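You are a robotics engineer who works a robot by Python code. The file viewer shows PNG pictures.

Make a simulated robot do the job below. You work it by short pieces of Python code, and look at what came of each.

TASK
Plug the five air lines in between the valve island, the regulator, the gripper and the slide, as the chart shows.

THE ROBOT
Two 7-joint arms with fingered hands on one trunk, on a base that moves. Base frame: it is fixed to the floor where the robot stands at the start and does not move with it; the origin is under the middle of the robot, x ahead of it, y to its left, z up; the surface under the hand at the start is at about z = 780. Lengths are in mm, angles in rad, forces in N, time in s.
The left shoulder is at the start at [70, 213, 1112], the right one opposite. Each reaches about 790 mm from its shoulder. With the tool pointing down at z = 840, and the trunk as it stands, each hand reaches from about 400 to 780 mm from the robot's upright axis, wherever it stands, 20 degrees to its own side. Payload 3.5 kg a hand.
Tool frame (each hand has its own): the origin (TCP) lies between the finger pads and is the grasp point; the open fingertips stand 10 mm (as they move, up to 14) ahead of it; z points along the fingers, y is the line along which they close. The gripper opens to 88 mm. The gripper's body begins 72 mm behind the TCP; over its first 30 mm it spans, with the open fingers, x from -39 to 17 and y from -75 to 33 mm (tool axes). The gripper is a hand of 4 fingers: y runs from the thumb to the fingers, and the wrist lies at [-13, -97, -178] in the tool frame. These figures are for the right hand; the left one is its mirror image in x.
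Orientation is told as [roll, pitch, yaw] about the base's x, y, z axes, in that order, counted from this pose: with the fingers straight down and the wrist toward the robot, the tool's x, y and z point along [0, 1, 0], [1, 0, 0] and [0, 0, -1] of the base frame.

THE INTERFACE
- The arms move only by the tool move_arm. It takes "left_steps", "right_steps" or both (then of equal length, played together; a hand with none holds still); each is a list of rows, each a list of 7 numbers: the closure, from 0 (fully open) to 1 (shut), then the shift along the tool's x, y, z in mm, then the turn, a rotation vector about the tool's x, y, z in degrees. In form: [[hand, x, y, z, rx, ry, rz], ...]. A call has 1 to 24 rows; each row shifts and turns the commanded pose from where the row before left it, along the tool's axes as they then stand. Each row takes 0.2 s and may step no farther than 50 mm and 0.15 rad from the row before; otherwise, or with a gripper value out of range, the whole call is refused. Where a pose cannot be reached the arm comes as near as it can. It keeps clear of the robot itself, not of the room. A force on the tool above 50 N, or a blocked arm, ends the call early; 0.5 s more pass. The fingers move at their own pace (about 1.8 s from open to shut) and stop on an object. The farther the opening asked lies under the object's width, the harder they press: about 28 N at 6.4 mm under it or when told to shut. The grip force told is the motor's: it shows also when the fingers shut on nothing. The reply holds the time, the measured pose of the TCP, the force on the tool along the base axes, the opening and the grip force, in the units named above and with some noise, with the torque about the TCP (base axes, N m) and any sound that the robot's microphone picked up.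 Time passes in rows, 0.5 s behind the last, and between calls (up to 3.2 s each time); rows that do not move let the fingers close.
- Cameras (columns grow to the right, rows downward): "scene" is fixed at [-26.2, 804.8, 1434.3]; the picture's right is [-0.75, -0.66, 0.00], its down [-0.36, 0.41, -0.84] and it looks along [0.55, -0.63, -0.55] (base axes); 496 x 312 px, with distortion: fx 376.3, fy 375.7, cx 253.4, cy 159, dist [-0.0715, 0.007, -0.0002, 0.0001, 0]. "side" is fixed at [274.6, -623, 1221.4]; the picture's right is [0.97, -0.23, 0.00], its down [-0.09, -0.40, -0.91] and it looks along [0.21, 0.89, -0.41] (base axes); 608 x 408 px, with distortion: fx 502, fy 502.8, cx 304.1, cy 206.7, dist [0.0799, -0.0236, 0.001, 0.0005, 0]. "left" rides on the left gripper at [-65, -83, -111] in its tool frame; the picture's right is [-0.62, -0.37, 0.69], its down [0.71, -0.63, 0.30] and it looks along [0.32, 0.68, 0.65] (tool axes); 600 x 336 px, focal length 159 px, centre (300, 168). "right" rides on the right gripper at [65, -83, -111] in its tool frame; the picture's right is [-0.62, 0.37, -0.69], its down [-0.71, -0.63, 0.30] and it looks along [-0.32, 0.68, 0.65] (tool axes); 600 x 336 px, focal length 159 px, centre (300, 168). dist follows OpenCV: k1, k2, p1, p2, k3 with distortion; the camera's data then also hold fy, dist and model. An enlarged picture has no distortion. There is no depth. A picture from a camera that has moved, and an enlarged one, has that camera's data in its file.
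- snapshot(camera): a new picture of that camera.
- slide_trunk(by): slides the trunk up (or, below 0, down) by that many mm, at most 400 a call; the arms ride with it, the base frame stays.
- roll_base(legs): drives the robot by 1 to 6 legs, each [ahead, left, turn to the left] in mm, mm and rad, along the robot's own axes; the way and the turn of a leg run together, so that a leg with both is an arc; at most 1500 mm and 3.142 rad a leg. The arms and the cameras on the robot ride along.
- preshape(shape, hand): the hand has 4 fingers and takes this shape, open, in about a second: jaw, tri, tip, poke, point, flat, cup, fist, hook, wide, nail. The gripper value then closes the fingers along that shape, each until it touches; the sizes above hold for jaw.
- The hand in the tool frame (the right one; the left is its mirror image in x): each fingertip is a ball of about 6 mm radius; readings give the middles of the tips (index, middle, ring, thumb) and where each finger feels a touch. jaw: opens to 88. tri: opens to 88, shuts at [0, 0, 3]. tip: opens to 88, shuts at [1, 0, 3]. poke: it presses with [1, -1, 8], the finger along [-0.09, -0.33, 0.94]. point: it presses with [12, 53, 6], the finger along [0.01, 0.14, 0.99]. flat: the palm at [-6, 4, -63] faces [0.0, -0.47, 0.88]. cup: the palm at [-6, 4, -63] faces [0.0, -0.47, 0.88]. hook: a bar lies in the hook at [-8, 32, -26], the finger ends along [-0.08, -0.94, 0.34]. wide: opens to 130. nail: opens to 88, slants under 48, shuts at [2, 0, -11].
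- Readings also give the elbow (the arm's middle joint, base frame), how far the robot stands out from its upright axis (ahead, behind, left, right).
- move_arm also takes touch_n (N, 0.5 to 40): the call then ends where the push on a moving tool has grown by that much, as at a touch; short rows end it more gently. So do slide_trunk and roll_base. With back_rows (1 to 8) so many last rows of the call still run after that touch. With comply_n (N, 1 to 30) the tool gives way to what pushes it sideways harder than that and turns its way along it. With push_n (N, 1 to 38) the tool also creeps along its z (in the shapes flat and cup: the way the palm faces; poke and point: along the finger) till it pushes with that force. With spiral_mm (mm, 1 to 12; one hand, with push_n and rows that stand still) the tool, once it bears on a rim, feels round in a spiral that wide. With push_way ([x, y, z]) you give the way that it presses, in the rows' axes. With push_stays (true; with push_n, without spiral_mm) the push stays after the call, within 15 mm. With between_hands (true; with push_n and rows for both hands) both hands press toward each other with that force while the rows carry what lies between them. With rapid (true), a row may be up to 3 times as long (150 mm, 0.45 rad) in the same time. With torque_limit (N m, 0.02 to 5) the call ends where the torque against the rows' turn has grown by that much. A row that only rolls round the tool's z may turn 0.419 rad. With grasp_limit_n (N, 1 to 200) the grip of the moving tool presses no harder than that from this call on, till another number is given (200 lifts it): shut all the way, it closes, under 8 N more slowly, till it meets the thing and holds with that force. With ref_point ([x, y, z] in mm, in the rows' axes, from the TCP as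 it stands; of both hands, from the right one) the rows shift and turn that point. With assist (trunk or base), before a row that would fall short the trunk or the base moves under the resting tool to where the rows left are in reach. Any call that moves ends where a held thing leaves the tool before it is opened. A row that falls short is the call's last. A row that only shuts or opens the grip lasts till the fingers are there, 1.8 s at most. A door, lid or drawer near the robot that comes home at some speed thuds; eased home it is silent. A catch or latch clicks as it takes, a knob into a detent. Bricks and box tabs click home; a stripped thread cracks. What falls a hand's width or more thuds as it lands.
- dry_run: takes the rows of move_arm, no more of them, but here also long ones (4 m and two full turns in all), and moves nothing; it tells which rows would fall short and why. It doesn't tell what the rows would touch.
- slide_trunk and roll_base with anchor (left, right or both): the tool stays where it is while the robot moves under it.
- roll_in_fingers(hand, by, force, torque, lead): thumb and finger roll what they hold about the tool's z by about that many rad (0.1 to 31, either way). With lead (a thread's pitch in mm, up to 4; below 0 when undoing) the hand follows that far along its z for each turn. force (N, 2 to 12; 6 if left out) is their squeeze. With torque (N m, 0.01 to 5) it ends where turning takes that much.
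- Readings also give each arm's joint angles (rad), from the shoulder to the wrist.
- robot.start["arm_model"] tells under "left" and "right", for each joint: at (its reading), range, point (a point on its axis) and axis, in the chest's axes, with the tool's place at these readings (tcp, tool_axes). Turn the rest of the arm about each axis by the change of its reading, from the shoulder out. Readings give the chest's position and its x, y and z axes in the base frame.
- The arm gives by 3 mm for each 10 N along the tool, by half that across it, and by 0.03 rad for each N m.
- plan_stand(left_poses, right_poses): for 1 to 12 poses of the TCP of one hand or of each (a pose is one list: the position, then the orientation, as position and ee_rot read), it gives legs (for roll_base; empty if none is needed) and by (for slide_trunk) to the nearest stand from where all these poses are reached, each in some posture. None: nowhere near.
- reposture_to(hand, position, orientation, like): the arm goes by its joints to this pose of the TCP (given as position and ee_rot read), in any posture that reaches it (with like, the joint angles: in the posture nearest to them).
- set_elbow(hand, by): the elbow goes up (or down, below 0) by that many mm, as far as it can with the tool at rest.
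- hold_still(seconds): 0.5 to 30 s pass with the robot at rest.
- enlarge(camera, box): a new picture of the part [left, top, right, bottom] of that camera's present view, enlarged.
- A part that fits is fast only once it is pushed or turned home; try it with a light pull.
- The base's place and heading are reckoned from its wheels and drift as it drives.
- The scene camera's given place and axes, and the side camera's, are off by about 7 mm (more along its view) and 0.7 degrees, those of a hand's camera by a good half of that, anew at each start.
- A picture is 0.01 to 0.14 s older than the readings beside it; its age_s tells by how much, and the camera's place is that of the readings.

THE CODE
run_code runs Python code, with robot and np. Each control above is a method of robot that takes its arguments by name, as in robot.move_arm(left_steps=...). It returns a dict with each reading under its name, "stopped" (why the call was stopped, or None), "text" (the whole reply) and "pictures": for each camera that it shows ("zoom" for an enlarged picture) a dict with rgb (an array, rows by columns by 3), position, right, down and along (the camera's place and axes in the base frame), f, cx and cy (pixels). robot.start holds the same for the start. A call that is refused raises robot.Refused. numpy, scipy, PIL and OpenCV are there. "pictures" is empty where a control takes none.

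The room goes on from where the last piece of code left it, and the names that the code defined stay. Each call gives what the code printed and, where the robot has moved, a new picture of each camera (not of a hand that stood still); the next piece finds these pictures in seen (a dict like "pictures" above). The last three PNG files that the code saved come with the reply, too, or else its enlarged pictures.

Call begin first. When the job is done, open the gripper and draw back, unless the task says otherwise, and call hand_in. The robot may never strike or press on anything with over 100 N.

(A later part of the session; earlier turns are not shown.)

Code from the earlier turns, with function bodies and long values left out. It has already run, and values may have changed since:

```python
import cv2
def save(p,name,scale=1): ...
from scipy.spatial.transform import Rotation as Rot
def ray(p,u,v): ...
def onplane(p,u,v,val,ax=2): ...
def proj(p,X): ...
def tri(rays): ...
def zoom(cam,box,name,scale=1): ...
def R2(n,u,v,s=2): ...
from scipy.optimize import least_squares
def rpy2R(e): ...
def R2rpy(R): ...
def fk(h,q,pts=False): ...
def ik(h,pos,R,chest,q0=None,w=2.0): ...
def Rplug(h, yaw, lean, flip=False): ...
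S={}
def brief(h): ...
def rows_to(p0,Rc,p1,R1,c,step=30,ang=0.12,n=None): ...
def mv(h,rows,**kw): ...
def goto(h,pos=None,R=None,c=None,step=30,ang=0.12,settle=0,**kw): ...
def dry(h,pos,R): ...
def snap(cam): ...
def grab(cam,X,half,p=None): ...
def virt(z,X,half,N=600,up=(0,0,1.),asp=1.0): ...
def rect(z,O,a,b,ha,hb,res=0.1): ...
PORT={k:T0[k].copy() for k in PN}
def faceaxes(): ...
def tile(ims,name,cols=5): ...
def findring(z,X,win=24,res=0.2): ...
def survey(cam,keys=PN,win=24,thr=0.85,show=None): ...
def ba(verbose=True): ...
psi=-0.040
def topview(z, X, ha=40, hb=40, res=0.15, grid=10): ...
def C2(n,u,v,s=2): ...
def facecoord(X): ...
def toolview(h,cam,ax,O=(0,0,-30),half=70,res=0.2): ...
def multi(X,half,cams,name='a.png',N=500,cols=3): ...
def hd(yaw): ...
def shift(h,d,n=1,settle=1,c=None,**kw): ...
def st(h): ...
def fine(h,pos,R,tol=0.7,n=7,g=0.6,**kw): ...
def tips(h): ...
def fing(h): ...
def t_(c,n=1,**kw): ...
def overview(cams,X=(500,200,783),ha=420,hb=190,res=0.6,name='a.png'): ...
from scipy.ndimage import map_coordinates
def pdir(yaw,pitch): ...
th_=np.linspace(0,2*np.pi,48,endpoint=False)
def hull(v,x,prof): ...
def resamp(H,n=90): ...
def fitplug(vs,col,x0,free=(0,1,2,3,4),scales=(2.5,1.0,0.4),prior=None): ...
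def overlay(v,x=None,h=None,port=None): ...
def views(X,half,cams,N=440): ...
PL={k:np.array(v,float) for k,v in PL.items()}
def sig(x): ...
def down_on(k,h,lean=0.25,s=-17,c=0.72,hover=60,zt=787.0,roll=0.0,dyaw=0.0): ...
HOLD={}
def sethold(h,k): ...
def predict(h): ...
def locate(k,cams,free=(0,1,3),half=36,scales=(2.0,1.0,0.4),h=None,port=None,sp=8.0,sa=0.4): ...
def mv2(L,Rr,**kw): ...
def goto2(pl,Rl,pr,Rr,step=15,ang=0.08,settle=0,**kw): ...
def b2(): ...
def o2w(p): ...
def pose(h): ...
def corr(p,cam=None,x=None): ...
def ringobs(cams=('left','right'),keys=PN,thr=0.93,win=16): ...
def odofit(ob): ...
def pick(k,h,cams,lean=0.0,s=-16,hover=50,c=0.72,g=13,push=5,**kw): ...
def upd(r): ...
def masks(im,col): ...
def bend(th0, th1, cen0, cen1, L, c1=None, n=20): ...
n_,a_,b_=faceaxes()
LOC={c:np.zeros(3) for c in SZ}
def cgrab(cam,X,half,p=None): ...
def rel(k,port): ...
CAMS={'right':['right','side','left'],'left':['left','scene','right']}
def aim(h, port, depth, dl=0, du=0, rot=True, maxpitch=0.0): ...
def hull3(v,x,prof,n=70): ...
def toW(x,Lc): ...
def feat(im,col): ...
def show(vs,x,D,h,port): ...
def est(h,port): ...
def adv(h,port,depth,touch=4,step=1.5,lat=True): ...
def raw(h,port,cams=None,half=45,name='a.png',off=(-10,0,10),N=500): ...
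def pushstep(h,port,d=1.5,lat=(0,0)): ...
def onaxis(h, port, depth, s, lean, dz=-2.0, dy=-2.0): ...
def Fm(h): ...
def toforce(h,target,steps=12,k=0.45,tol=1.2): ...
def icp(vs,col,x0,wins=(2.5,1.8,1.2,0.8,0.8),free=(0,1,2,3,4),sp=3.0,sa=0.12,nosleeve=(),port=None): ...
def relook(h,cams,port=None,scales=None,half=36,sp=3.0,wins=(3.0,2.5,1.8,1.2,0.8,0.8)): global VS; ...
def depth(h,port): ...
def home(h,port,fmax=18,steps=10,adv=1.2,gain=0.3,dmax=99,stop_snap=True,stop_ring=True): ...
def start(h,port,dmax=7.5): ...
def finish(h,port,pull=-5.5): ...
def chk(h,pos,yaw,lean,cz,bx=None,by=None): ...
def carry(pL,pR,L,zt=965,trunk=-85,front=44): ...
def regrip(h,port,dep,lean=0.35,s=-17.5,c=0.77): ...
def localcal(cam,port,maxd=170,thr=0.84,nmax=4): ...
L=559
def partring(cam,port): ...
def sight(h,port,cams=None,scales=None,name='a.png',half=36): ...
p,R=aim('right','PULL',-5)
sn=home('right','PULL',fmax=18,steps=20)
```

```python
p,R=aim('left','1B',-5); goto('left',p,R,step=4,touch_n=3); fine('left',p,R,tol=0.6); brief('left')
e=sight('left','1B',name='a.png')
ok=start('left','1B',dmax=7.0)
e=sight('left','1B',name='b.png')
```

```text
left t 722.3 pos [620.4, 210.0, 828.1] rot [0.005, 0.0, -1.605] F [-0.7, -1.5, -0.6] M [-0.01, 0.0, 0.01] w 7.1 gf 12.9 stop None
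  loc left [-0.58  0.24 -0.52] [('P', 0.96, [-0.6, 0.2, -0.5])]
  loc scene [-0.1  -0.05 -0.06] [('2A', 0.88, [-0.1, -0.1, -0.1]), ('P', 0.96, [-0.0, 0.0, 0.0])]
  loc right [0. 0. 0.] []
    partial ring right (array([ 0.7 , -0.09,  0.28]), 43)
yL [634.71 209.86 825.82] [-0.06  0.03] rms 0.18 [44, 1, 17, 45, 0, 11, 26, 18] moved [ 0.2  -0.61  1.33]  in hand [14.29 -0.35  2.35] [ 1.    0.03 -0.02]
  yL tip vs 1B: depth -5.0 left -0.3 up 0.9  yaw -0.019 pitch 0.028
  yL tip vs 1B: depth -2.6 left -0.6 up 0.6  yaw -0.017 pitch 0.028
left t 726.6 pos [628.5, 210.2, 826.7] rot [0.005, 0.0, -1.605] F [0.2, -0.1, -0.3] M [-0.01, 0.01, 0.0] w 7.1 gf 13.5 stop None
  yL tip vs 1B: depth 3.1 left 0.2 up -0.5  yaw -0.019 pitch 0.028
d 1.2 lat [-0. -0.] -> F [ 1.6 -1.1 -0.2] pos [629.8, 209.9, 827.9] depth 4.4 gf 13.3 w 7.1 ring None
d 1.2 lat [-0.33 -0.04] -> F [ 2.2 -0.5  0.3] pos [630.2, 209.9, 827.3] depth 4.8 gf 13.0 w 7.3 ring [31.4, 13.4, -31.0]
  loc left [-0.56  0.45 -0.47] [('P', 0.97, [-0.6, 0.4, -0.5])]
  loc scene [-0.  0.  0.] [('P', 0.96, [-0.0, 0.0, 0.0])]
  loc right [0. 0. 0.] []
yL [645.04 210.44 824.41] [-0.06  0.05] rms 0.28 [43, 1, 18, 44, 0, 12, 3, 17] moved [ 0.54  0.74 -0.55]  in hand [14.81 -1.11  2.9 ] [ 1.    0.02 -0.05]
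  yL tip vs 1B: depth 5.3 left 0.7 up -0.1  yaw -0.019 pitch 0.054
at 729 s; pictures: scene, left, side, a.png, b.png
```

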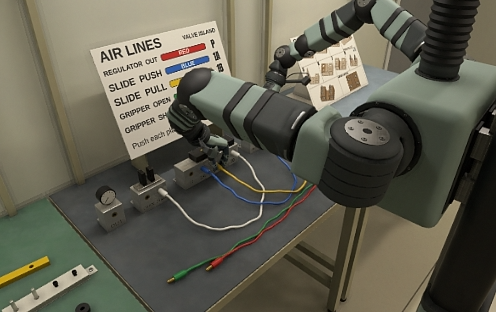

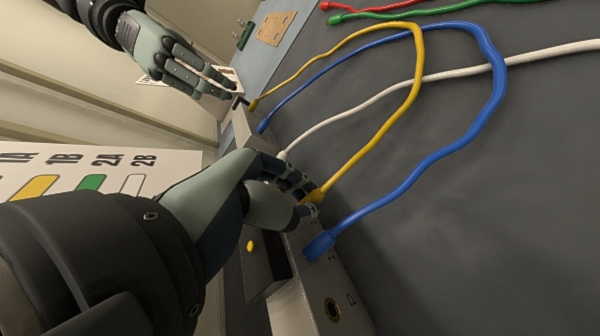

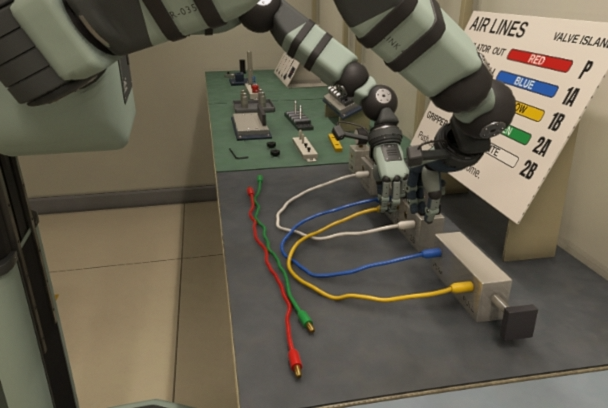

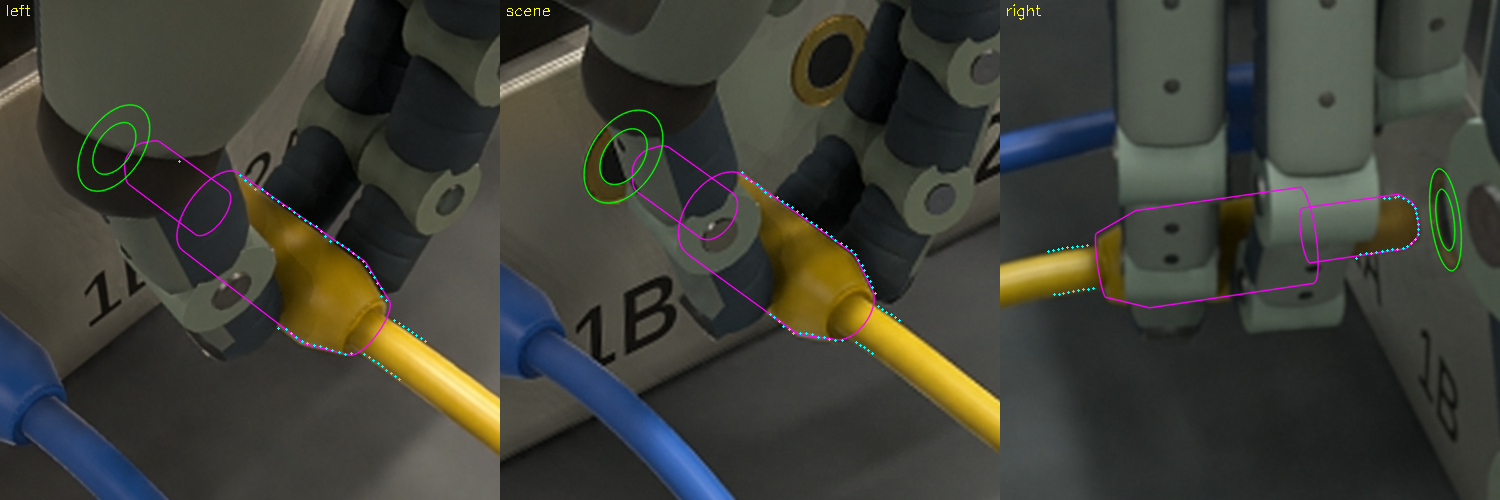

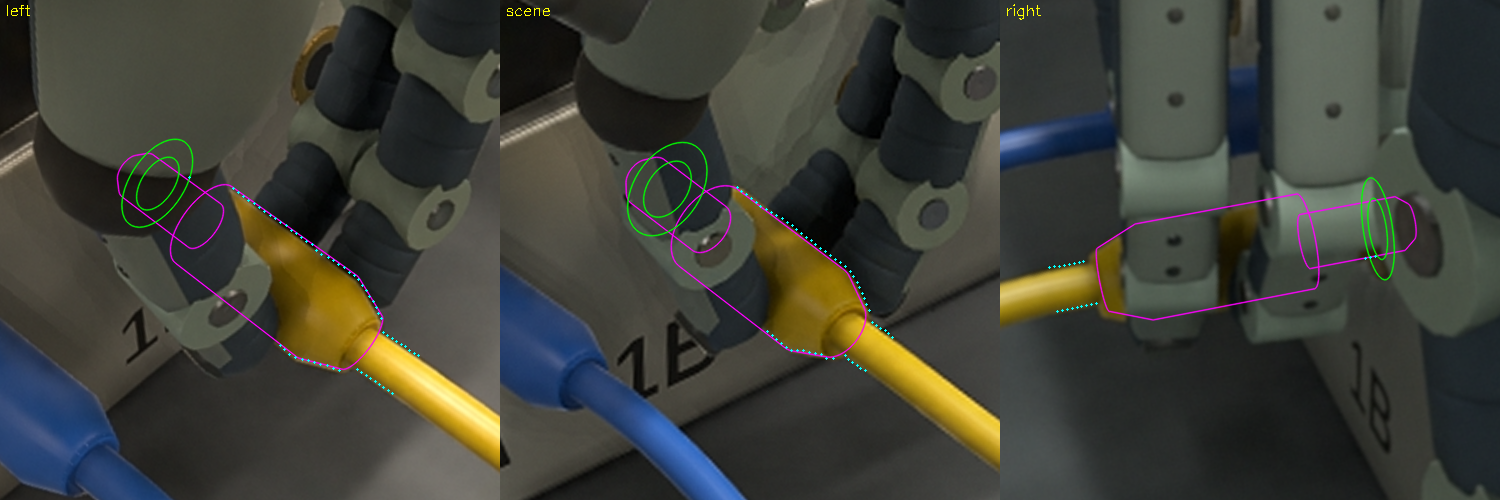

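```python
def lean_in_grip(h,ang):
    n,a,b=faceaxes(); p,R=pose(h); k=HOLD[h][0]; predict(h); x=PL[k].copy()
    c=p+R@np.array([0,-1.5,3.0]); Q=Rot.from_rotvec(a*ang).as_matrix()
    R2=Q@R; assert (R2[:,2]-R[:,2])@n>0
    goto(h,c+Q@(p-c)+[0,0,-0.5],R2,ang=0.03,settle=3); PL[k]=x; sethold(h,k); brief(h); fing(h); print(np.round(Fm(h),1))
lean_in_grip('left',0.12)
home('left','1B',fmax=9,steps=7,dmax=8.0)
e=sight('left','1B',name='b.png')
```

```text
left t 730.4 pos [629.7, 209.6, 826.8] rot [0.12, 0.004, -1.61] F [-0.1, -0.5, -1.1] M [-0.01, 0.06, -0.03] w 7.4 gf 12.6 stop None
  tips [[-7.1, 8.3, 3.9], [6.4, 9.4, 2.8], [21.6, -3.4, -54.9], [-0.6, -11.2, 3.1]] touch [[-7.2, 5.6, 3.8], [8.6, 5.8, 2.9], None, [-0.3, -7.4, 4.0]]
[ 0.4 -0.4 -1.4]
d 1.2 lat [-0.1  -0.28] -> F [ 2.7  0.2 -1. ] pos [629.9, 209.4, 826.0] depth 5.5 gf 12.8 w 7.3 ring None
d 1.2 lat [ 0.05 -0.29] -> F [ 4.7 -0.1 -0.6] pos [631.3, 209.7, 825.4] depth 6.9 gf 13.2 w 7.3 ring None
d 1.2 lat [-0. -0.] -> F [ 5.8  0.2 -0.8] pos [631.6, 209.3, 825.1] depth 7.2 gf 12.7 w 7.0 ring None
d 1.2 lat [ 0.06 -0.24] -> F [6.5 0.2 0.7] pos [632.1, 210.3, 825.9] depth 7.7 gf 13.1 w 6.9 ring None
d 1.2 lat [0. 0.] -> F [9.3 0.7 0.5] pos [632.7, 209.2, 825.2] depth 8.3 gf 12.8 w 6.9 ring None
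  loc left [-0.19  0.21 -0.19] [('P', 0.95, [-0.2, 0.2, -0.2])]
  loc scene [-0.  0.  0.] [('P', 0.96, [-0.0, 0.0, 0.0])]
  loc right [0. 0. 0.] []
yL [645.2  209.73 824.  ] [-0.04  0.12] rms 0.14 [45, 0, 17, 45, 0, 12, 1, 20] moved [-2.83 -0.27  1.31]  in hand [12.25 -1.04  2.59] [ 1.  0. -0.]
  yL tip vs 1B: depth 5.4 left 0.3 up 0.5  yaw -0.004 pitch 0.116
at 736 s; pictures: scene, left, side, b.png
```

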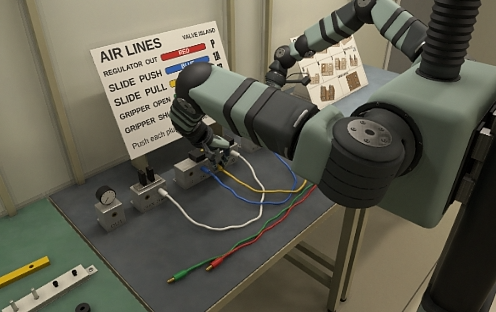

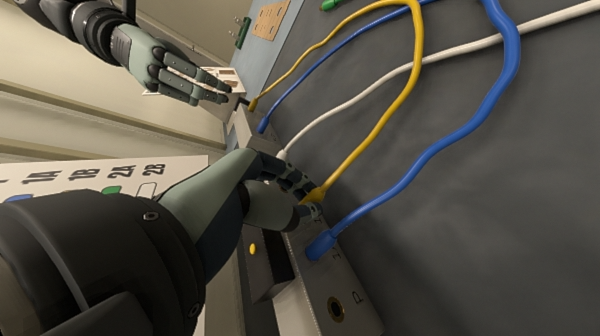

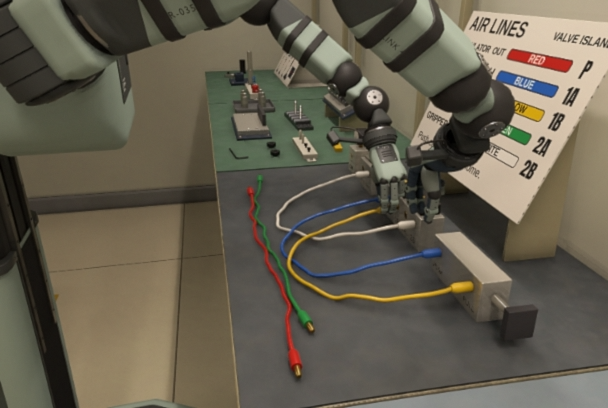

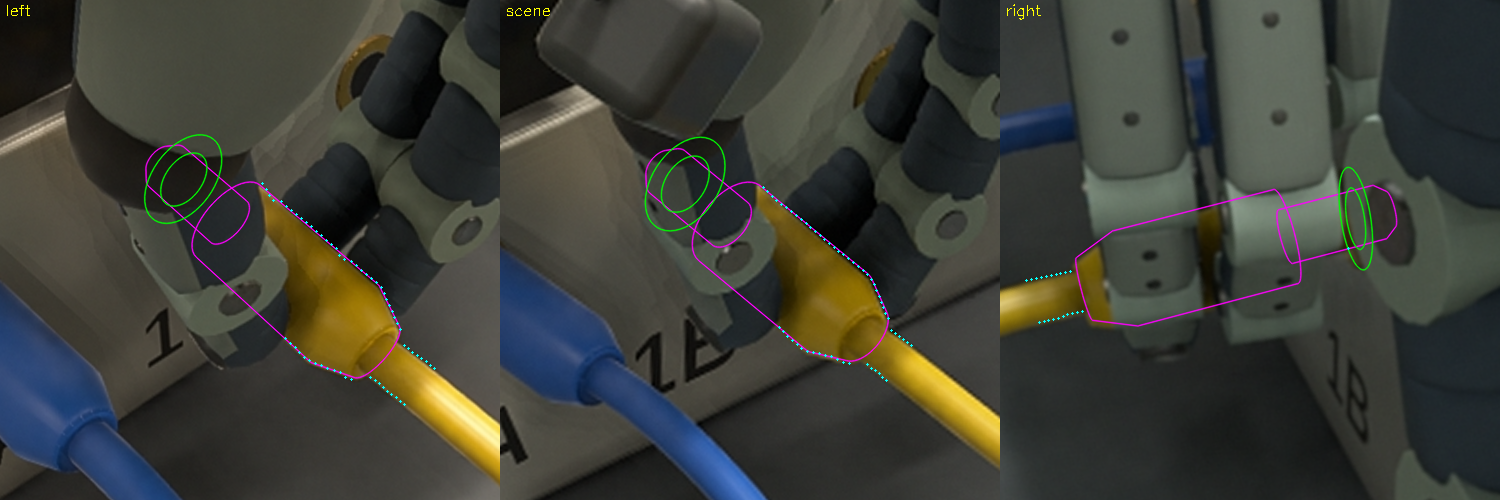

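```python
shift('left',-2.0*n_+[0,0,1.0],settle=3); print(np.round(Fm('left'),1),S['left_position'])
for i in range(4):
    shift('left',[0,0,0.9],settle=3); print(np.round(Fm('left'),1),S['left_position'],S['left_moment'],S['left_grip_width'])
    if S['left_position'][2]>828.0: break
fing('left')
e=sight('left','1B',name='b.png')
```

```text
[ 7.4  0.4 -0.4] [632.5, 209.2, 825.6]
[ 7.5  0.1 -0.7] [632.7, 209.2, 826.0] [0.01, 0.0, 0.01] 6.9
[ 4.1  0.4 -1.5] [634.2, 209.9, 827.5] [-0.04, 0.02, 0.03] 6.9
[ 2.4  0.4 -2.3] [634.6, 209.5, 828.6] [-0.02, 0.07, 0.04] 7.1
  tips [[-7.0, 9.2, 2.3], [5.7, 9.3, 2.6], [21.6, -3.4, -54.9], [1.1, -11.5, 3.9]] touch [[-6.0, 5.3, 3.4], [6.9, 5.6, 2.8], [29.7, 14.2, -29.6], [1.1, -7.0, 3.0]]
  loc left [-0.18  0.41 -0.19] [('P', 0.97, [-0.2, 0.4, -0.2])]
  loc scene [-0.  0.  0.] [('P', 0.96, [-0.0, 0.0, 0.0])]
  loc right [0. 0. 0.] []
yL [648.78 210.03 825.21] [-0.08  0.01] rms 0.17 [45, 0, 16, 45, 0, 10, 2, 17] moved [ 1.69 -0.04 -2.25]  in hand [13.66 -1.06  5.02] [0.99 0.04 0.1 ]
  yL tip vs 1B: depth 9.1 left 0.1 up 0.1  yaw -0.039 pitch 0.014
at 739 s; pictures: scene, left, side, b.png
```

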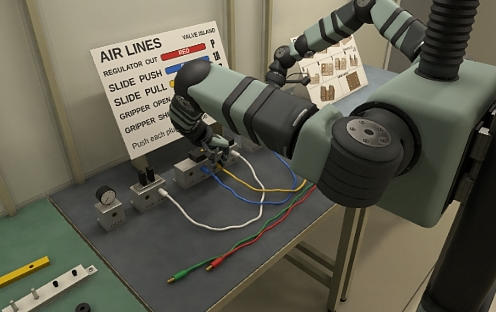

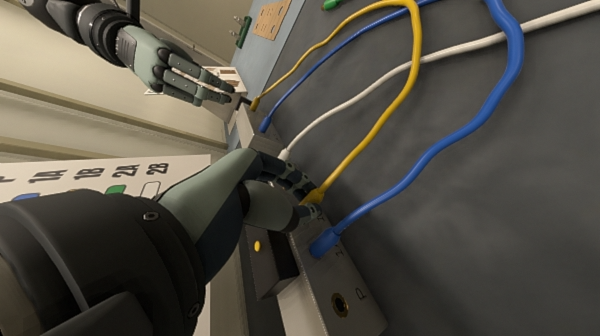

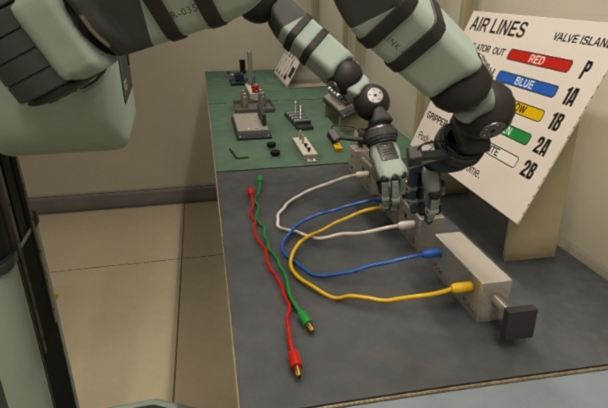

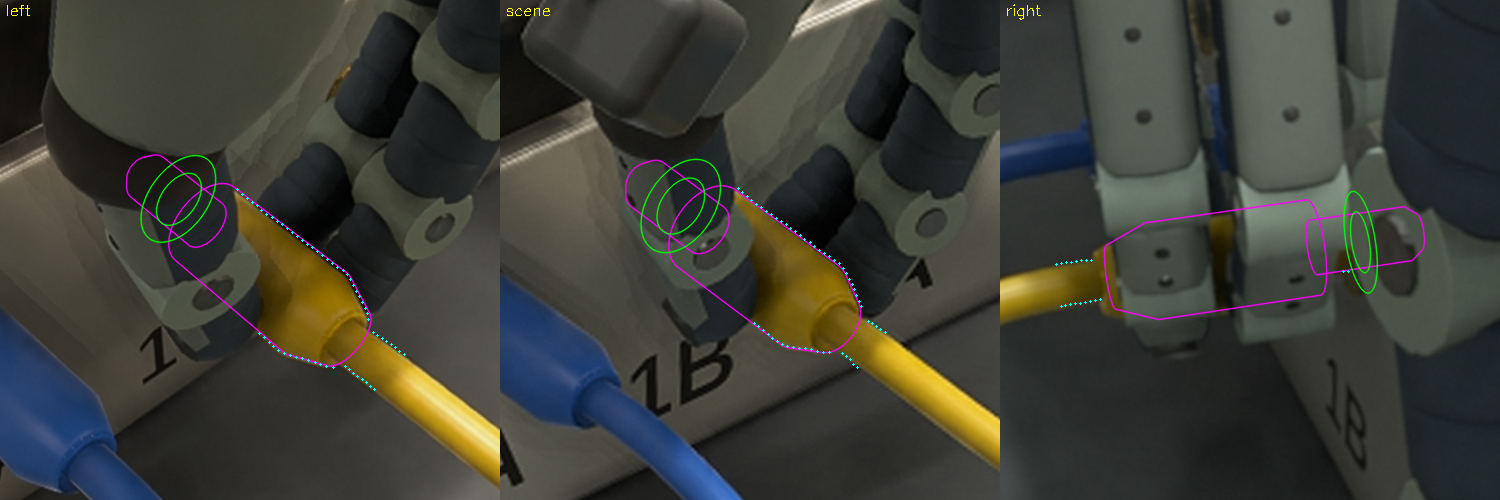

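```python
upd(robot.hold_still(seconds=0.5))
regrip('left','1B',8.3)
sn=home('left','1B',fmax=18,steps=20); print('snap',sn)
if sn: finish('left','1B')
V=raw('left','1B',cams=['left','scene','side'])
if sn:
    goto2([520,500,900],Rplug('left',1.1,0),[500,-50,900],Rplug('right',-1.1,0),step=25,ang=0.12,settle=1); b2()
    r=upd(robot.slide_trunk(by=85)); print(r['stopped'],S['chest position'])
    goto2([445,490,880],Rplug('left',1.2,0),[430,-30,880],Rplug('right',-1.25,0),step=25,settle=1)
    overview(['side','scene'],name='b.png')
```

```text
force [ 0.6  0.3 -0.7] pos [634.7, 209.4, 828.2]
left t 746.1 pos [634.9, 209.9, 828.5] rot [0.121, 0.002, -1.609] F [-0.8, 1.1, -0.3] M [-0.02, 0.02, 0.0] w 19.1 gf 0.0 stop None
  tips [[-7.3, 15.6, 4.0], [7.3, 16.4, 3.7], [21.1, -5.6, -43.7], [1.0, -17.5, 4.2]] touch [None, None, [30.2, 27.1, -29.1], None]
left t 749.4 pos [629.9, 210.5, 826.9] rot [0.349, -0.003, -1.612] F [0.2, 0.4, -0.3] M [0.0, -0.04, -0.02] w 19.0 gf 0.0 stop None
  tips [[-7.3, 15.6, 4.0], [7.3, 16.4, 3.7], [20.9, -5.8, -45.7], [1.0, -17.5, 4.2]] touch None
left t 752.5 pos [629.5, 209.2, 825.8] rot [0.349, -0.003, -1.612] F [-0.6, -0.4, 0.4] M [0.0, 0.0, -0.07] w 6.7 gf 14.5 stop None
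  tips [[-7.8, 9.3, 2.9], [8.2, 9.0, 4.3], [20.5, -2.9, -54.5], [0.1, -10.6, 1.7]] touch [[-4.9, 4.5, 4.0], [7.6, 6.1, 4.3], None, [-0.1, -6.5, 3.1]]
d 1.2 lat [-0.26 -0.16] -> F [ 1.3 -0.6 -0.2] pos [629.2, 208.4, 827.2] depth 8.0 gf 14.6 w 6.6 ring None
d 1.2 lat [-0. -0.] -> F [ 3.  -0.6 -0.8] pos [629.2, 208.5, 826.7] depth 8.0 gf 15.0 w 6.7 ring None
d 1.2 lat [-0.19 -0.24] -> F [ 4.5 -0.9 -0.3] pos [629.5, 208.8, 826.7] depth 8.3 gf 15.2 w 6.2 ring None
d 1.2 lat [-0.26 -0.09] -> F [ 5.1 -1.  -0.1] pos [630.3, 209.1, 826.5] depth 9.1 gf 14.7 w 6.2 ring None
d 1.2 lat [-0.3  -0.04] -> F [ 6.7 -0.5  0.4] pos [631.6, 209.0, 827.5] depth 10.4 gf 14.8 w 6.2 ring None
d 1.2 lat [-0.  0.] -> F [7.9 0.7 0.5] pos [632.5, 208.6, 828.3] depth 11.3 gf 15.2 w 6.2 ring None
d 1.2 lat [0.22 0.15] -> F [9.1 0.7 0.5] pos [632.9, 208.6, 828.3] depth 11.7 gf 14.9 w 6.3 ring None
d 1.2 lat [0.22 0.15] -> F [11.6  1.3  1. ] pos [633.4, 208.2, 828.4] depth 12.2 gf 15.1 w 6.3 ring None
d 1.2 lat [0.38 0.29] -> F [11.5  0.3  0.8] pos [633.8, 208.6, 828.4] depth 12.6 gf 14.6 w 6.3 ring None
d 1.2 lat [0.08 0.26] -> F [13.   0.2  1.1] pos [633.1, 207.8, 828.0] depth 11.9 gf 14.6 w 6.3 ring None
d 1.2 lat [0.07 0.32] -> F [13.2 -0.8 -0.3] pos [634.2, 208.5, 829.5] depth 13.0 gf 14.7 w 6.3 ring None
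  >> heard: snap
d 1.2 lat [-0.25 -0.09] -> F [10.  -0.9 -0.6] pos [638.1, 208.6, 828.2] depth 16.9 gf 14.7 w 7.0 ring None
snap True
force [13.1  0.4 -0. ] pos [638.5, 208.5, 828.0]
force [-4.8 -0.4 -1.2] pos [635.0, 208.9, 829.0]
force [ 4.9 -0.1  0.6] pos [638.4, 207.2, 827.2]
force [ 0.7 -0.8 -0.3] pos [637.8, 207.3, 827.4]
left t 778.3 pos [637.6, 207.1, 826.8] rot [0.35, -0.004, -1.61] F [-0.1, 0.0, 0.6] M [-0.01, 0.01, 0.0] w 21.1 gf 0.0 stop None
  tips [[-8.0, 15.7, 4.0], [6.7, 16.9, 3.3], [20.7, -5.4, -46.2], [0.8, -18.1, 3.9]] touch None
left t 781.1 pos [610.7, 208.2, 883.3] rot [0.35, -0.001, -1.61] F [-0.6, -0.3, 0.0] M [0.0, -0.01, -0.01] w 21.1 gf 0.0 stop None
left t 785.0 pos [520.9, 500.8, 898.3] rot [-0.003, -0.003, -0.468] F [0.4, -0.2, -0.6] M [0.01, 0.01, 0.0] w 21.1 gf 0.1 stop None
right t 785.0 pos [498.2, -52.6, 899.9] rot [0.003, 0.0, 0.469] F [1.5, -0.8, -0.2] M [0.0, 0.0, 0.01] w 20.4 gf 0.0 stop None
None [68.1, 197.0, 1245.5]
at 789 s; pictures: scene, right, left, side, a.png, b.png
```

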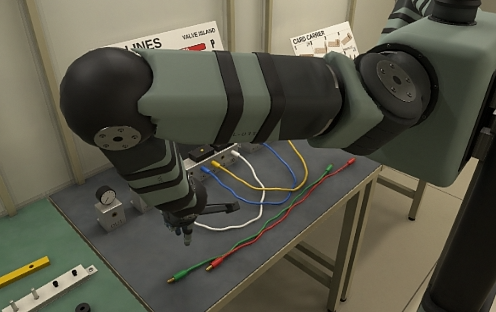

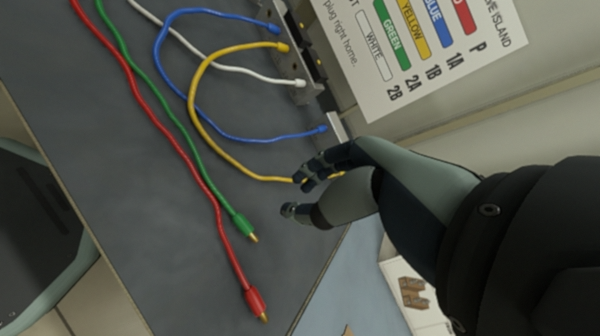

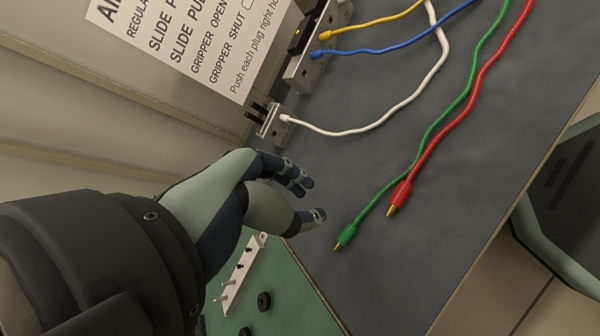

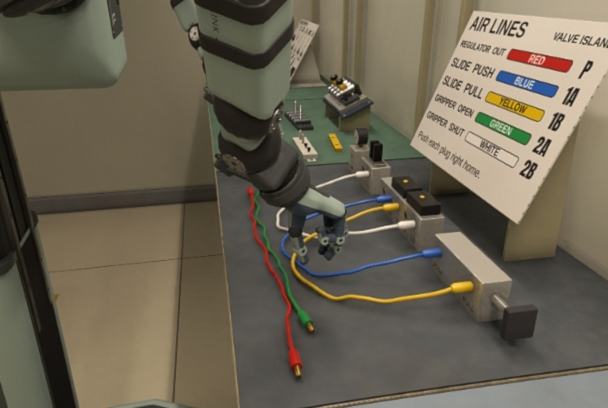

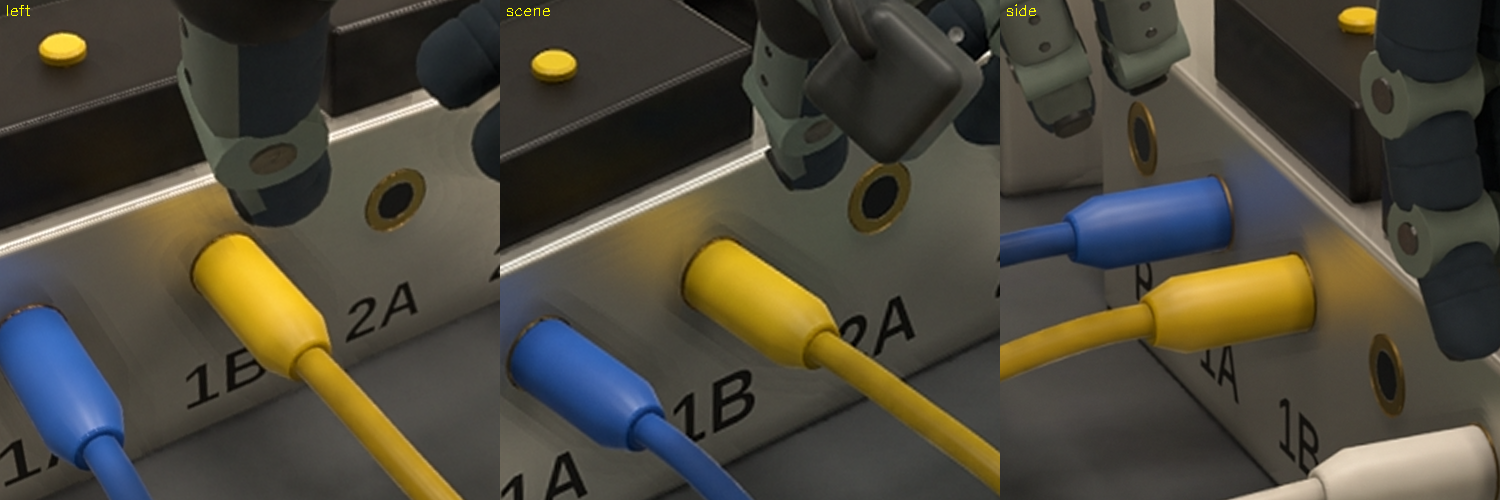

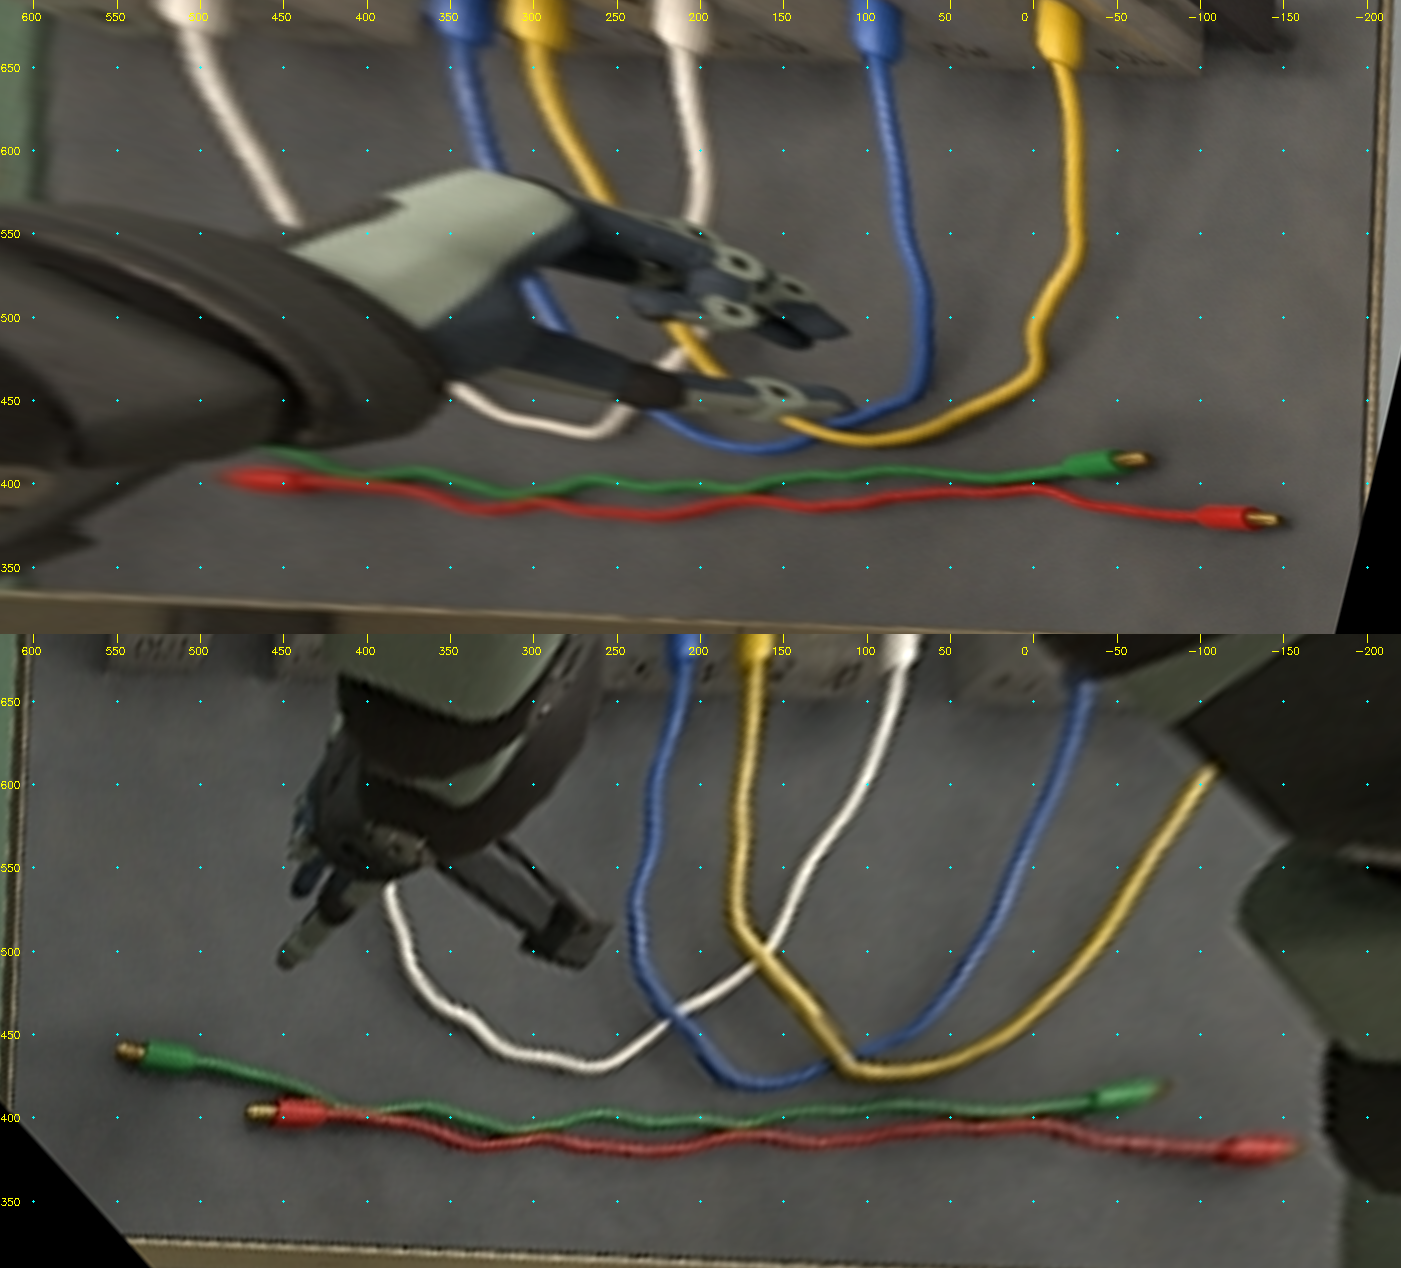

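```python
for c in('left','right'): LOC[c]=np.zeros(3)
PL['gL']=np.array([437,536,787,1.42,0]); PL['gR']=np.array([412,-56,787,-1.42,0])
ims=locate('gL',['left','scene'],scales=(4,2,1,0.4))+locate('gR',['right','side'],scales=(4,2,1,0.4)); tile(ims,'a.png',4)
X=np.array([400,-45,784.]); tile([topview(cgrab(c,X,55),X,50,35,0.15) for c in ['right','side']],'b.png',2)
```

```text
gL [436.91 535.31 787.  ] [1.4 0. ] score 0.59
gR [411.88 -56.48 787.  ] [-1.42  0.  ] score 0.85
at 789 s; pictures: a.png, b.png
```

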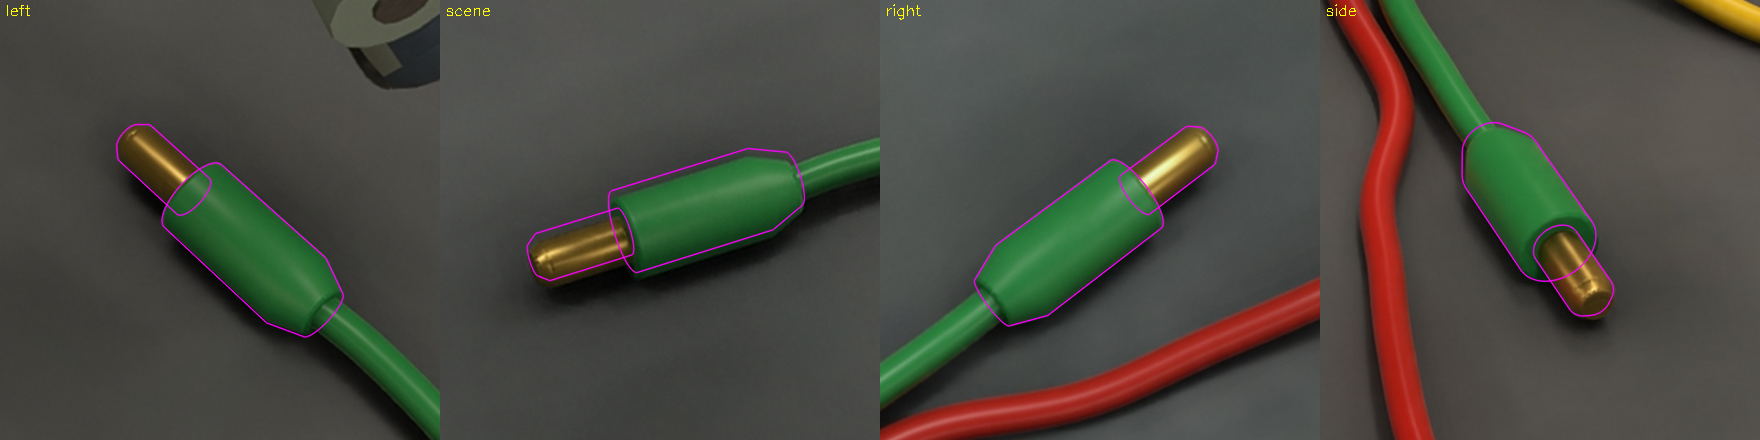

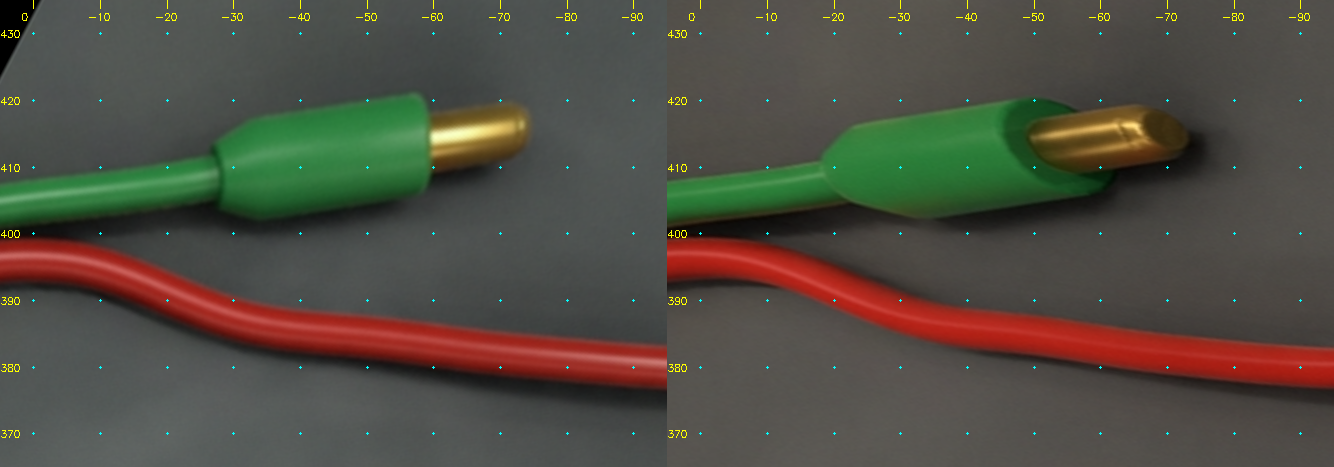

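```python
PL['gR'][0]+=1.2
ims=pick('gR','right',['right','side'],s=-16.3,c=0.77)
ims+=locate('gL',['left','scene'],scales=(4,2,1,0.4)); tile(ims,'a.png',4)
if S['right_grip_width']>3:
    ims=pick('gL','left',['left','scene'],s=-16.5); tile(ims,'b.png',4)
```

```text
STOPPED: stopped in row 6 (right hand): the force on the tool changed by as much as was asked; the commanded pose now lies on the row's line, as far along as the tool got
right t 798.1 pos [409.9, -41.5, 790.9] rot [0.002, -0.001, 0.154] F [0.7, 0.3, 0.0] M [0.01, 0.01, 0.0] w 20.0 gf 0.0 stop stopped in row 6 (right hand): the force on the tool changed by as much as was asked; the commanded pose now lies on the row's line, as far along as the tool got
aim [410.62 -40.36 790.  ]
  tips [[7.1, 16.3, 3.0], [-7.9, 16.3, 3.4], [-21.4, -5.7, -47.2], [-0.1, -16.9, 2.5]] touch [None, None, None, [3.4, -20.0, 9.9]]
[[424.92 -31.98 787.93]
 [427.22 -46.8  787.5 ]
 [393.22 -44.19 788.38]]
right t 799.2 pos [409.4, -41.6, 790.4] rot [0.003, -0.001, 0.154] F [-1.5, -0.6, 3.9] M [0.03, 0.04, 0.03] w 21.5 gf 0.0 stop None
right t 800.4 pos [410.4, -40.5, 789.3] rot [0.002, 0.001, 0.154] F [0.5, -0.7, 4.2] M [-0.01, 0.09, 0.07] w 20.4 gf 0.0 stop None
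right t 803.0 pos [410.0, -40.1, 791.0] rot [-0.004, 0.0, 0.15] F [0.1, 0.1, 6.7] M [0.03, 0.1, -0.02] w 7.1 gf 8.1 stop None
  tips [[8.1, 8.1, 3.4], [-8.5, 8.7, 2.6], [-20.8, -4.4, -55.1], [-1.1, -12.0, 2.4]] touch [[5.5, 6.1, 3.7], [-7.9, 5.6, 3.0], None, [1.5, -10.8, 5.9]]
[[416.8  -30.89 787.57]
 [419.87 -47.21 788.43]
 [398.3  -42.99 788.6 ]]
right t 805.1 pos [408.3, -40.1, 804.2] rot [-0.006, 0.0, 0.152] F [0.1, -1.3, 0.3] M [0.0, 0.01, -0.01] w 7.1 gf 12.8 stop None
  tips [[7.9, 8.3, 3.2], [-6.6, 8.6, 3.9], [-20.7, -2.4, -54.7], [-1.1, -12.0, 2.4]] touch [[5.5, 5.5, 3.3], [-7.7, 5.1, 2.2], None, [-1.0, -8.6, 3.0]]
gR [410.83 -58.44 801.69] [-1.43  0.04] rms 0.18 [34, 0, 17, 51, 26, 2] moved [ 3.02 -1.76 -1.11]  in hand [-18.5   -0.28   2.63] [-1.   -0.01 -0.03]
gL [436.52 534.04 787.  ] [1.39 0.  ] score 0.59
STOPPED: stopped in row 6 (left hand): the force on the tool changed by as much as was asked; the commanded pose now lies on the row's line, as far along as the tool got
left t 813.2 pos [433.5, 517.6, 790.6] rot [-0.002, 0.004, -0.18] F [-0.1, -0.8, -0.5] M [-0.03, -0.02, 0.02] w 24.1 gf 0.1 stop stopped in row 6 (left hand): the force on the tool changed by as much as was asked; the commanded pose now lies on the row's line, as far along as the tool got
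aim [433.53 517.82 790.  ]
  tips [[-7.1, 18.0, 3.7], [7.4, 19.2, 2.8], [20.7, -5.4, -46.2], [0.2, -18.6, 2.4]] touch None
[[449.92 507.39 786.84]
 [453.7  521.44 787.71]
 [415.23 521.12 788.27]]
left t 814.6 pos [433.7, 517.1, 790.1] rot [-0.002, 0.002, -0.18] F [-0.4, -0.1, 4.0] M [0.0, 0.01, 0.02] w 25.8 gf 0.1 stop None
left t 816.1 pos [433.3, 516.6, 790.0] rot [-0.003, 0.001, -0.181] F [0.7, -0.5, 3.7] M [0.01, -0.03, 0.01] w 26.6 gf 0.0 stop None
left t 817.5 pos [433.6, 516.6, 789.8] rot [0.0, 0.002, -0.179] F [0.2, -0.8, 7.0] M [0.02, 0.08, 0.02] w 26.5 gf 0.1 stop None
left t 819.6 pos [433.4, 516.7, 791.6] rot [-0.003, 0.002, -0.18] F [-0.7, 0.2, 3.9] M [0.03, 0.05, 0.0] w 3.4 gf 7.6 stop None
  tips [[-7.4, 9.5, 4.1], [8.4, 8.2, 3.4], [21.6, -6.0, -51.0], [-0.1, -11.4, 3.3]] touch [[-5.4, 4.3, 3.5], [7.6, 3.6, 4.8], None, [0.0, -9.8, 5.4]]
[[441.41 507.71 787.5 ]
 [442.96 523.49 788.16]
 [422.16 518.63 788.32]]
left t 821.7 pos [432.9, 518.2, 803.7] rot [-0.001, 0.002, -0.18] F [-0.6, 0.1, -0.9] M [0.01, 0.02, 0.01] w 2.6 gf 12.9 stop None
  tips [[-7.2, 7.0, 3.5], [8.5, 8.6, 4.4], [20.8, -2.3, -54.6], [-0.1, -10.7, 2.9]] touch [[-7.7, 6.0, 3.9], [7.1, 4.4, 4.0], None, [0.8, -8.3, 2.6]]
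gL [429.38 537.87 802.73] [ 1.53 -0.01] rms 0.23 [28, 7, 18, 39, 42, 0] moved [-3.52  2.9   0.54]  in hand [18.72 -6.98  0.97] [ 0.99 -0.14  0.  ]
at 822 s; pictures: scene, right, left, side, a.png, b.png
```

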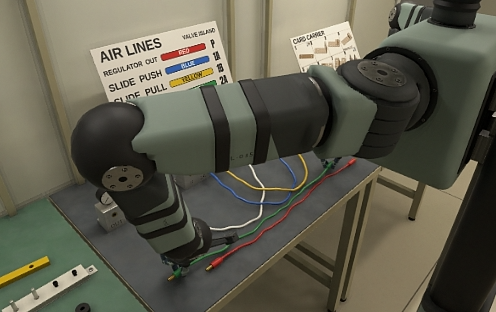

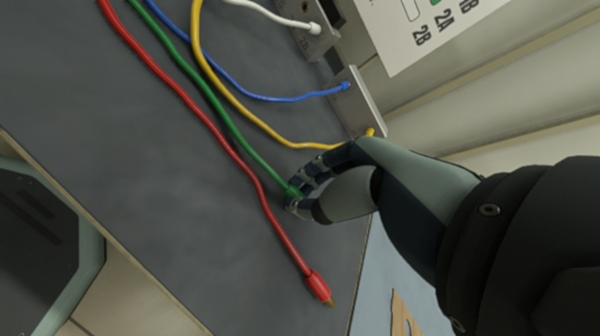

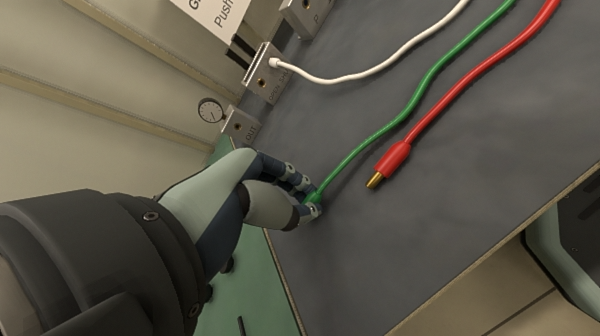

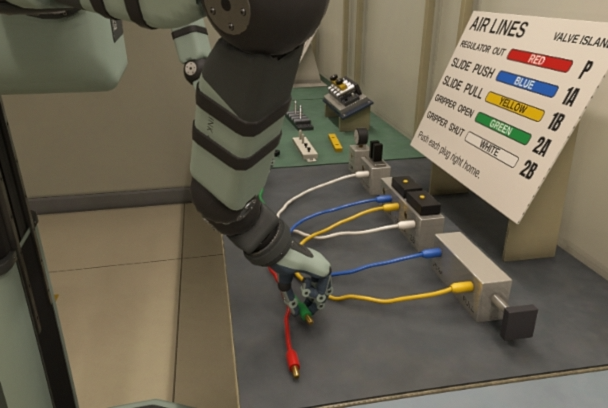

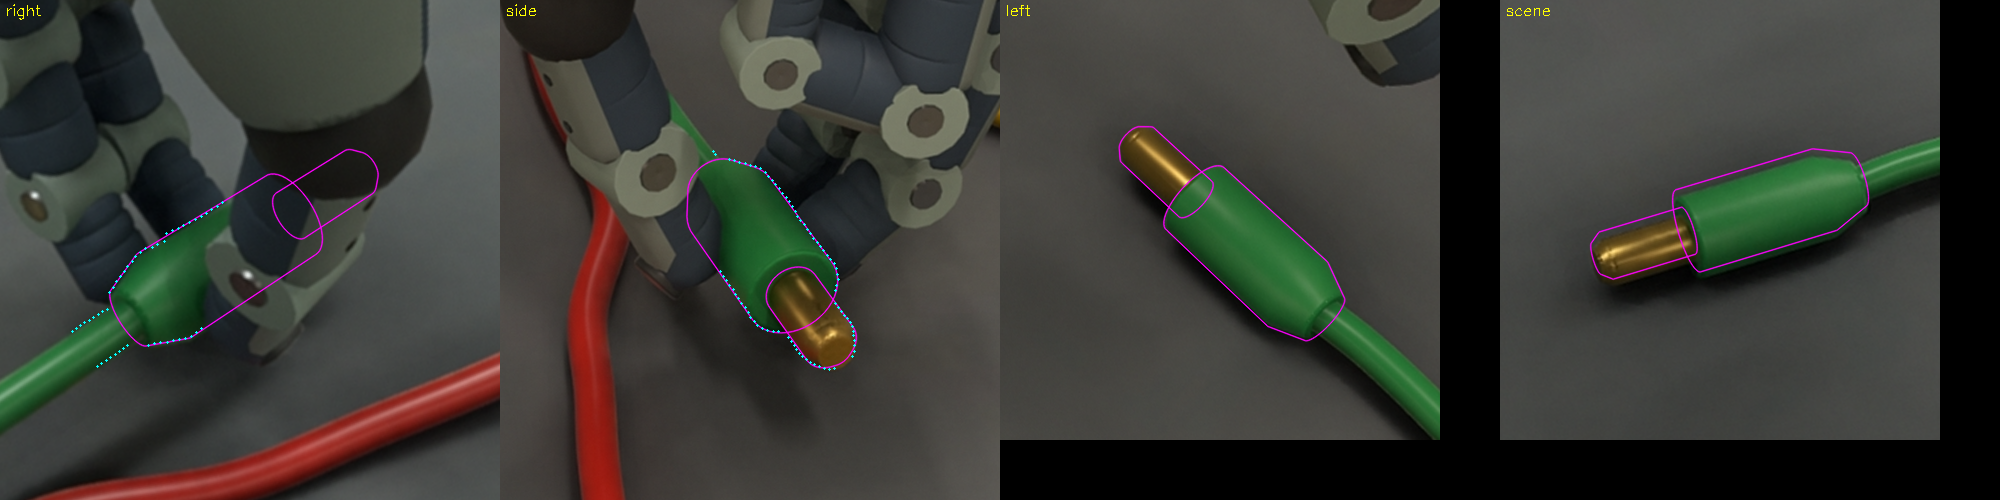

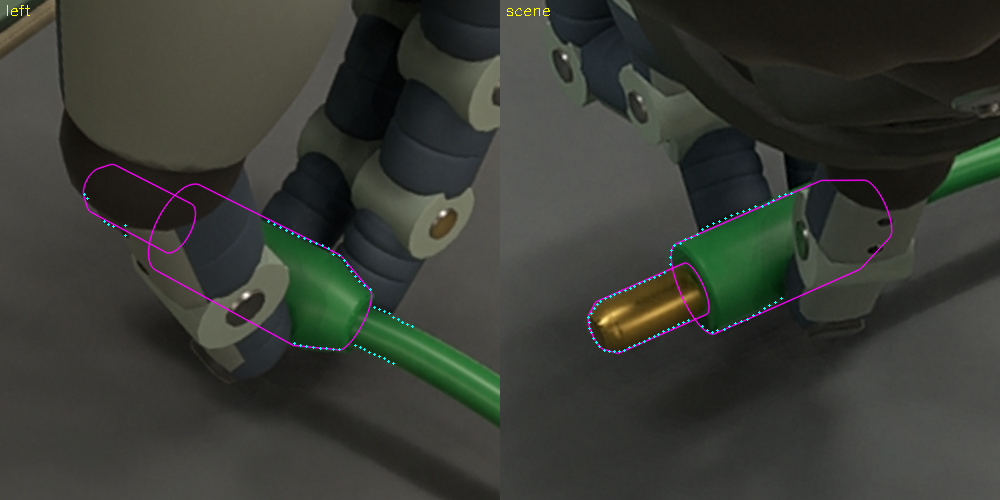

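```python
pl=pose('left')[0]; pr=pose('right')[0]; print(np.linalg.norm(pl-pr)); L=557; u=hd(np.pi/2+psi); cen=(pl+pr)/2
Rl=Rplug('left',psi+np.pi/2-0.05,0);Rr=Rplug('right',psi-np.pi/2,0)
c1=np.array([418,cen[1],835]); r=goto2(c1+u*L/2,Rl,c1-u*L/2,Rr,step=5); b2()
c1=np.array([420,cen[1],872]); r=goto2(c1+u*L/2,Rl,c1-u*L/2,Rr,step=6,settle=2); b2(); fing('left'); fing('right')
ims=relook('left',['left','scene'])+relook('right',['right','side']); tile(ims,'a.png',4)
save(snap('scene'),'c.png',2)
```

```text
558.8418470372454
left t 823.5 pos [429.9, 517.3, 838.4] rot [0.001, 0.002, -0.089] F [-0.4, -0.6, -0.2] M [-0.01, 0.0, -0.02] w 2.8 gf 13.4 stop None
right t 823.5 pos [408.1, -40.3, 833.8] rot [-0.001, 0.0, -0.04] F [-0.4, 0.8, -0.5] M [0.03, 0.01, 0.02] w 5.6 gf 9.0 stop None
left t 825.5 pos [430.7, 515.2, 869.7] rot [0.001, 0.004, -0.091] F [0.3, -0.4, -0.3] M [0.02, -0.01, 0.01] w 2.8 gf 12.8 stop None
right t 825.5 pos [409.9, -39.3, 872.2] rot [-0.001, 0.0, -0.04] F [-0.1, 0.7, -1.4] M [0.0, 0.0, -0.02] w 5.6 gf 8.9 stop None
  tips [[-7.2, 7.0, 3.5], [7.2, 8.4, 4.5], [20.8, -2.3, -54.6], [-0.1, -10.7, 2.9]] touch [[-5.8, 5.3, 3.0], [6.1, 5.2, 4.0], None, [-0.2, -8.4, 2.6]]
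  tips [[8.0, 8.8, 3.3], [-6.6, 9.1, 4.3], [-20.3, -2.5, -55.7], [0.6, -11.9, 2.6]] touch [[7.2, 5.0, 2.8], [-6.6, 4.8, 3.5], None, [-1.0, -7.8, 3.1]]
gL [426.46 535.74 867.64] [ 1.62 -0.05] rms 0.22 [29, 2, 16, 41, 42, 1] moved [ 1.01  1.26 -1.14]  in hand [20.07 -6.08  2.1 ] [ 0.99 -0.14  0.05]
gR [406.73 -59.17 871.68] [-1.65  0.05] rms 0.23 [16, 0, 9, 55, 14, 1] moved [-2.15 -1.4   2.09]  in hand [-19.98  -2.37   0.54] [-1.   -0.04 -0.05]
at 826 s; pictures: scene, right, left, side, a.png, c.png
```

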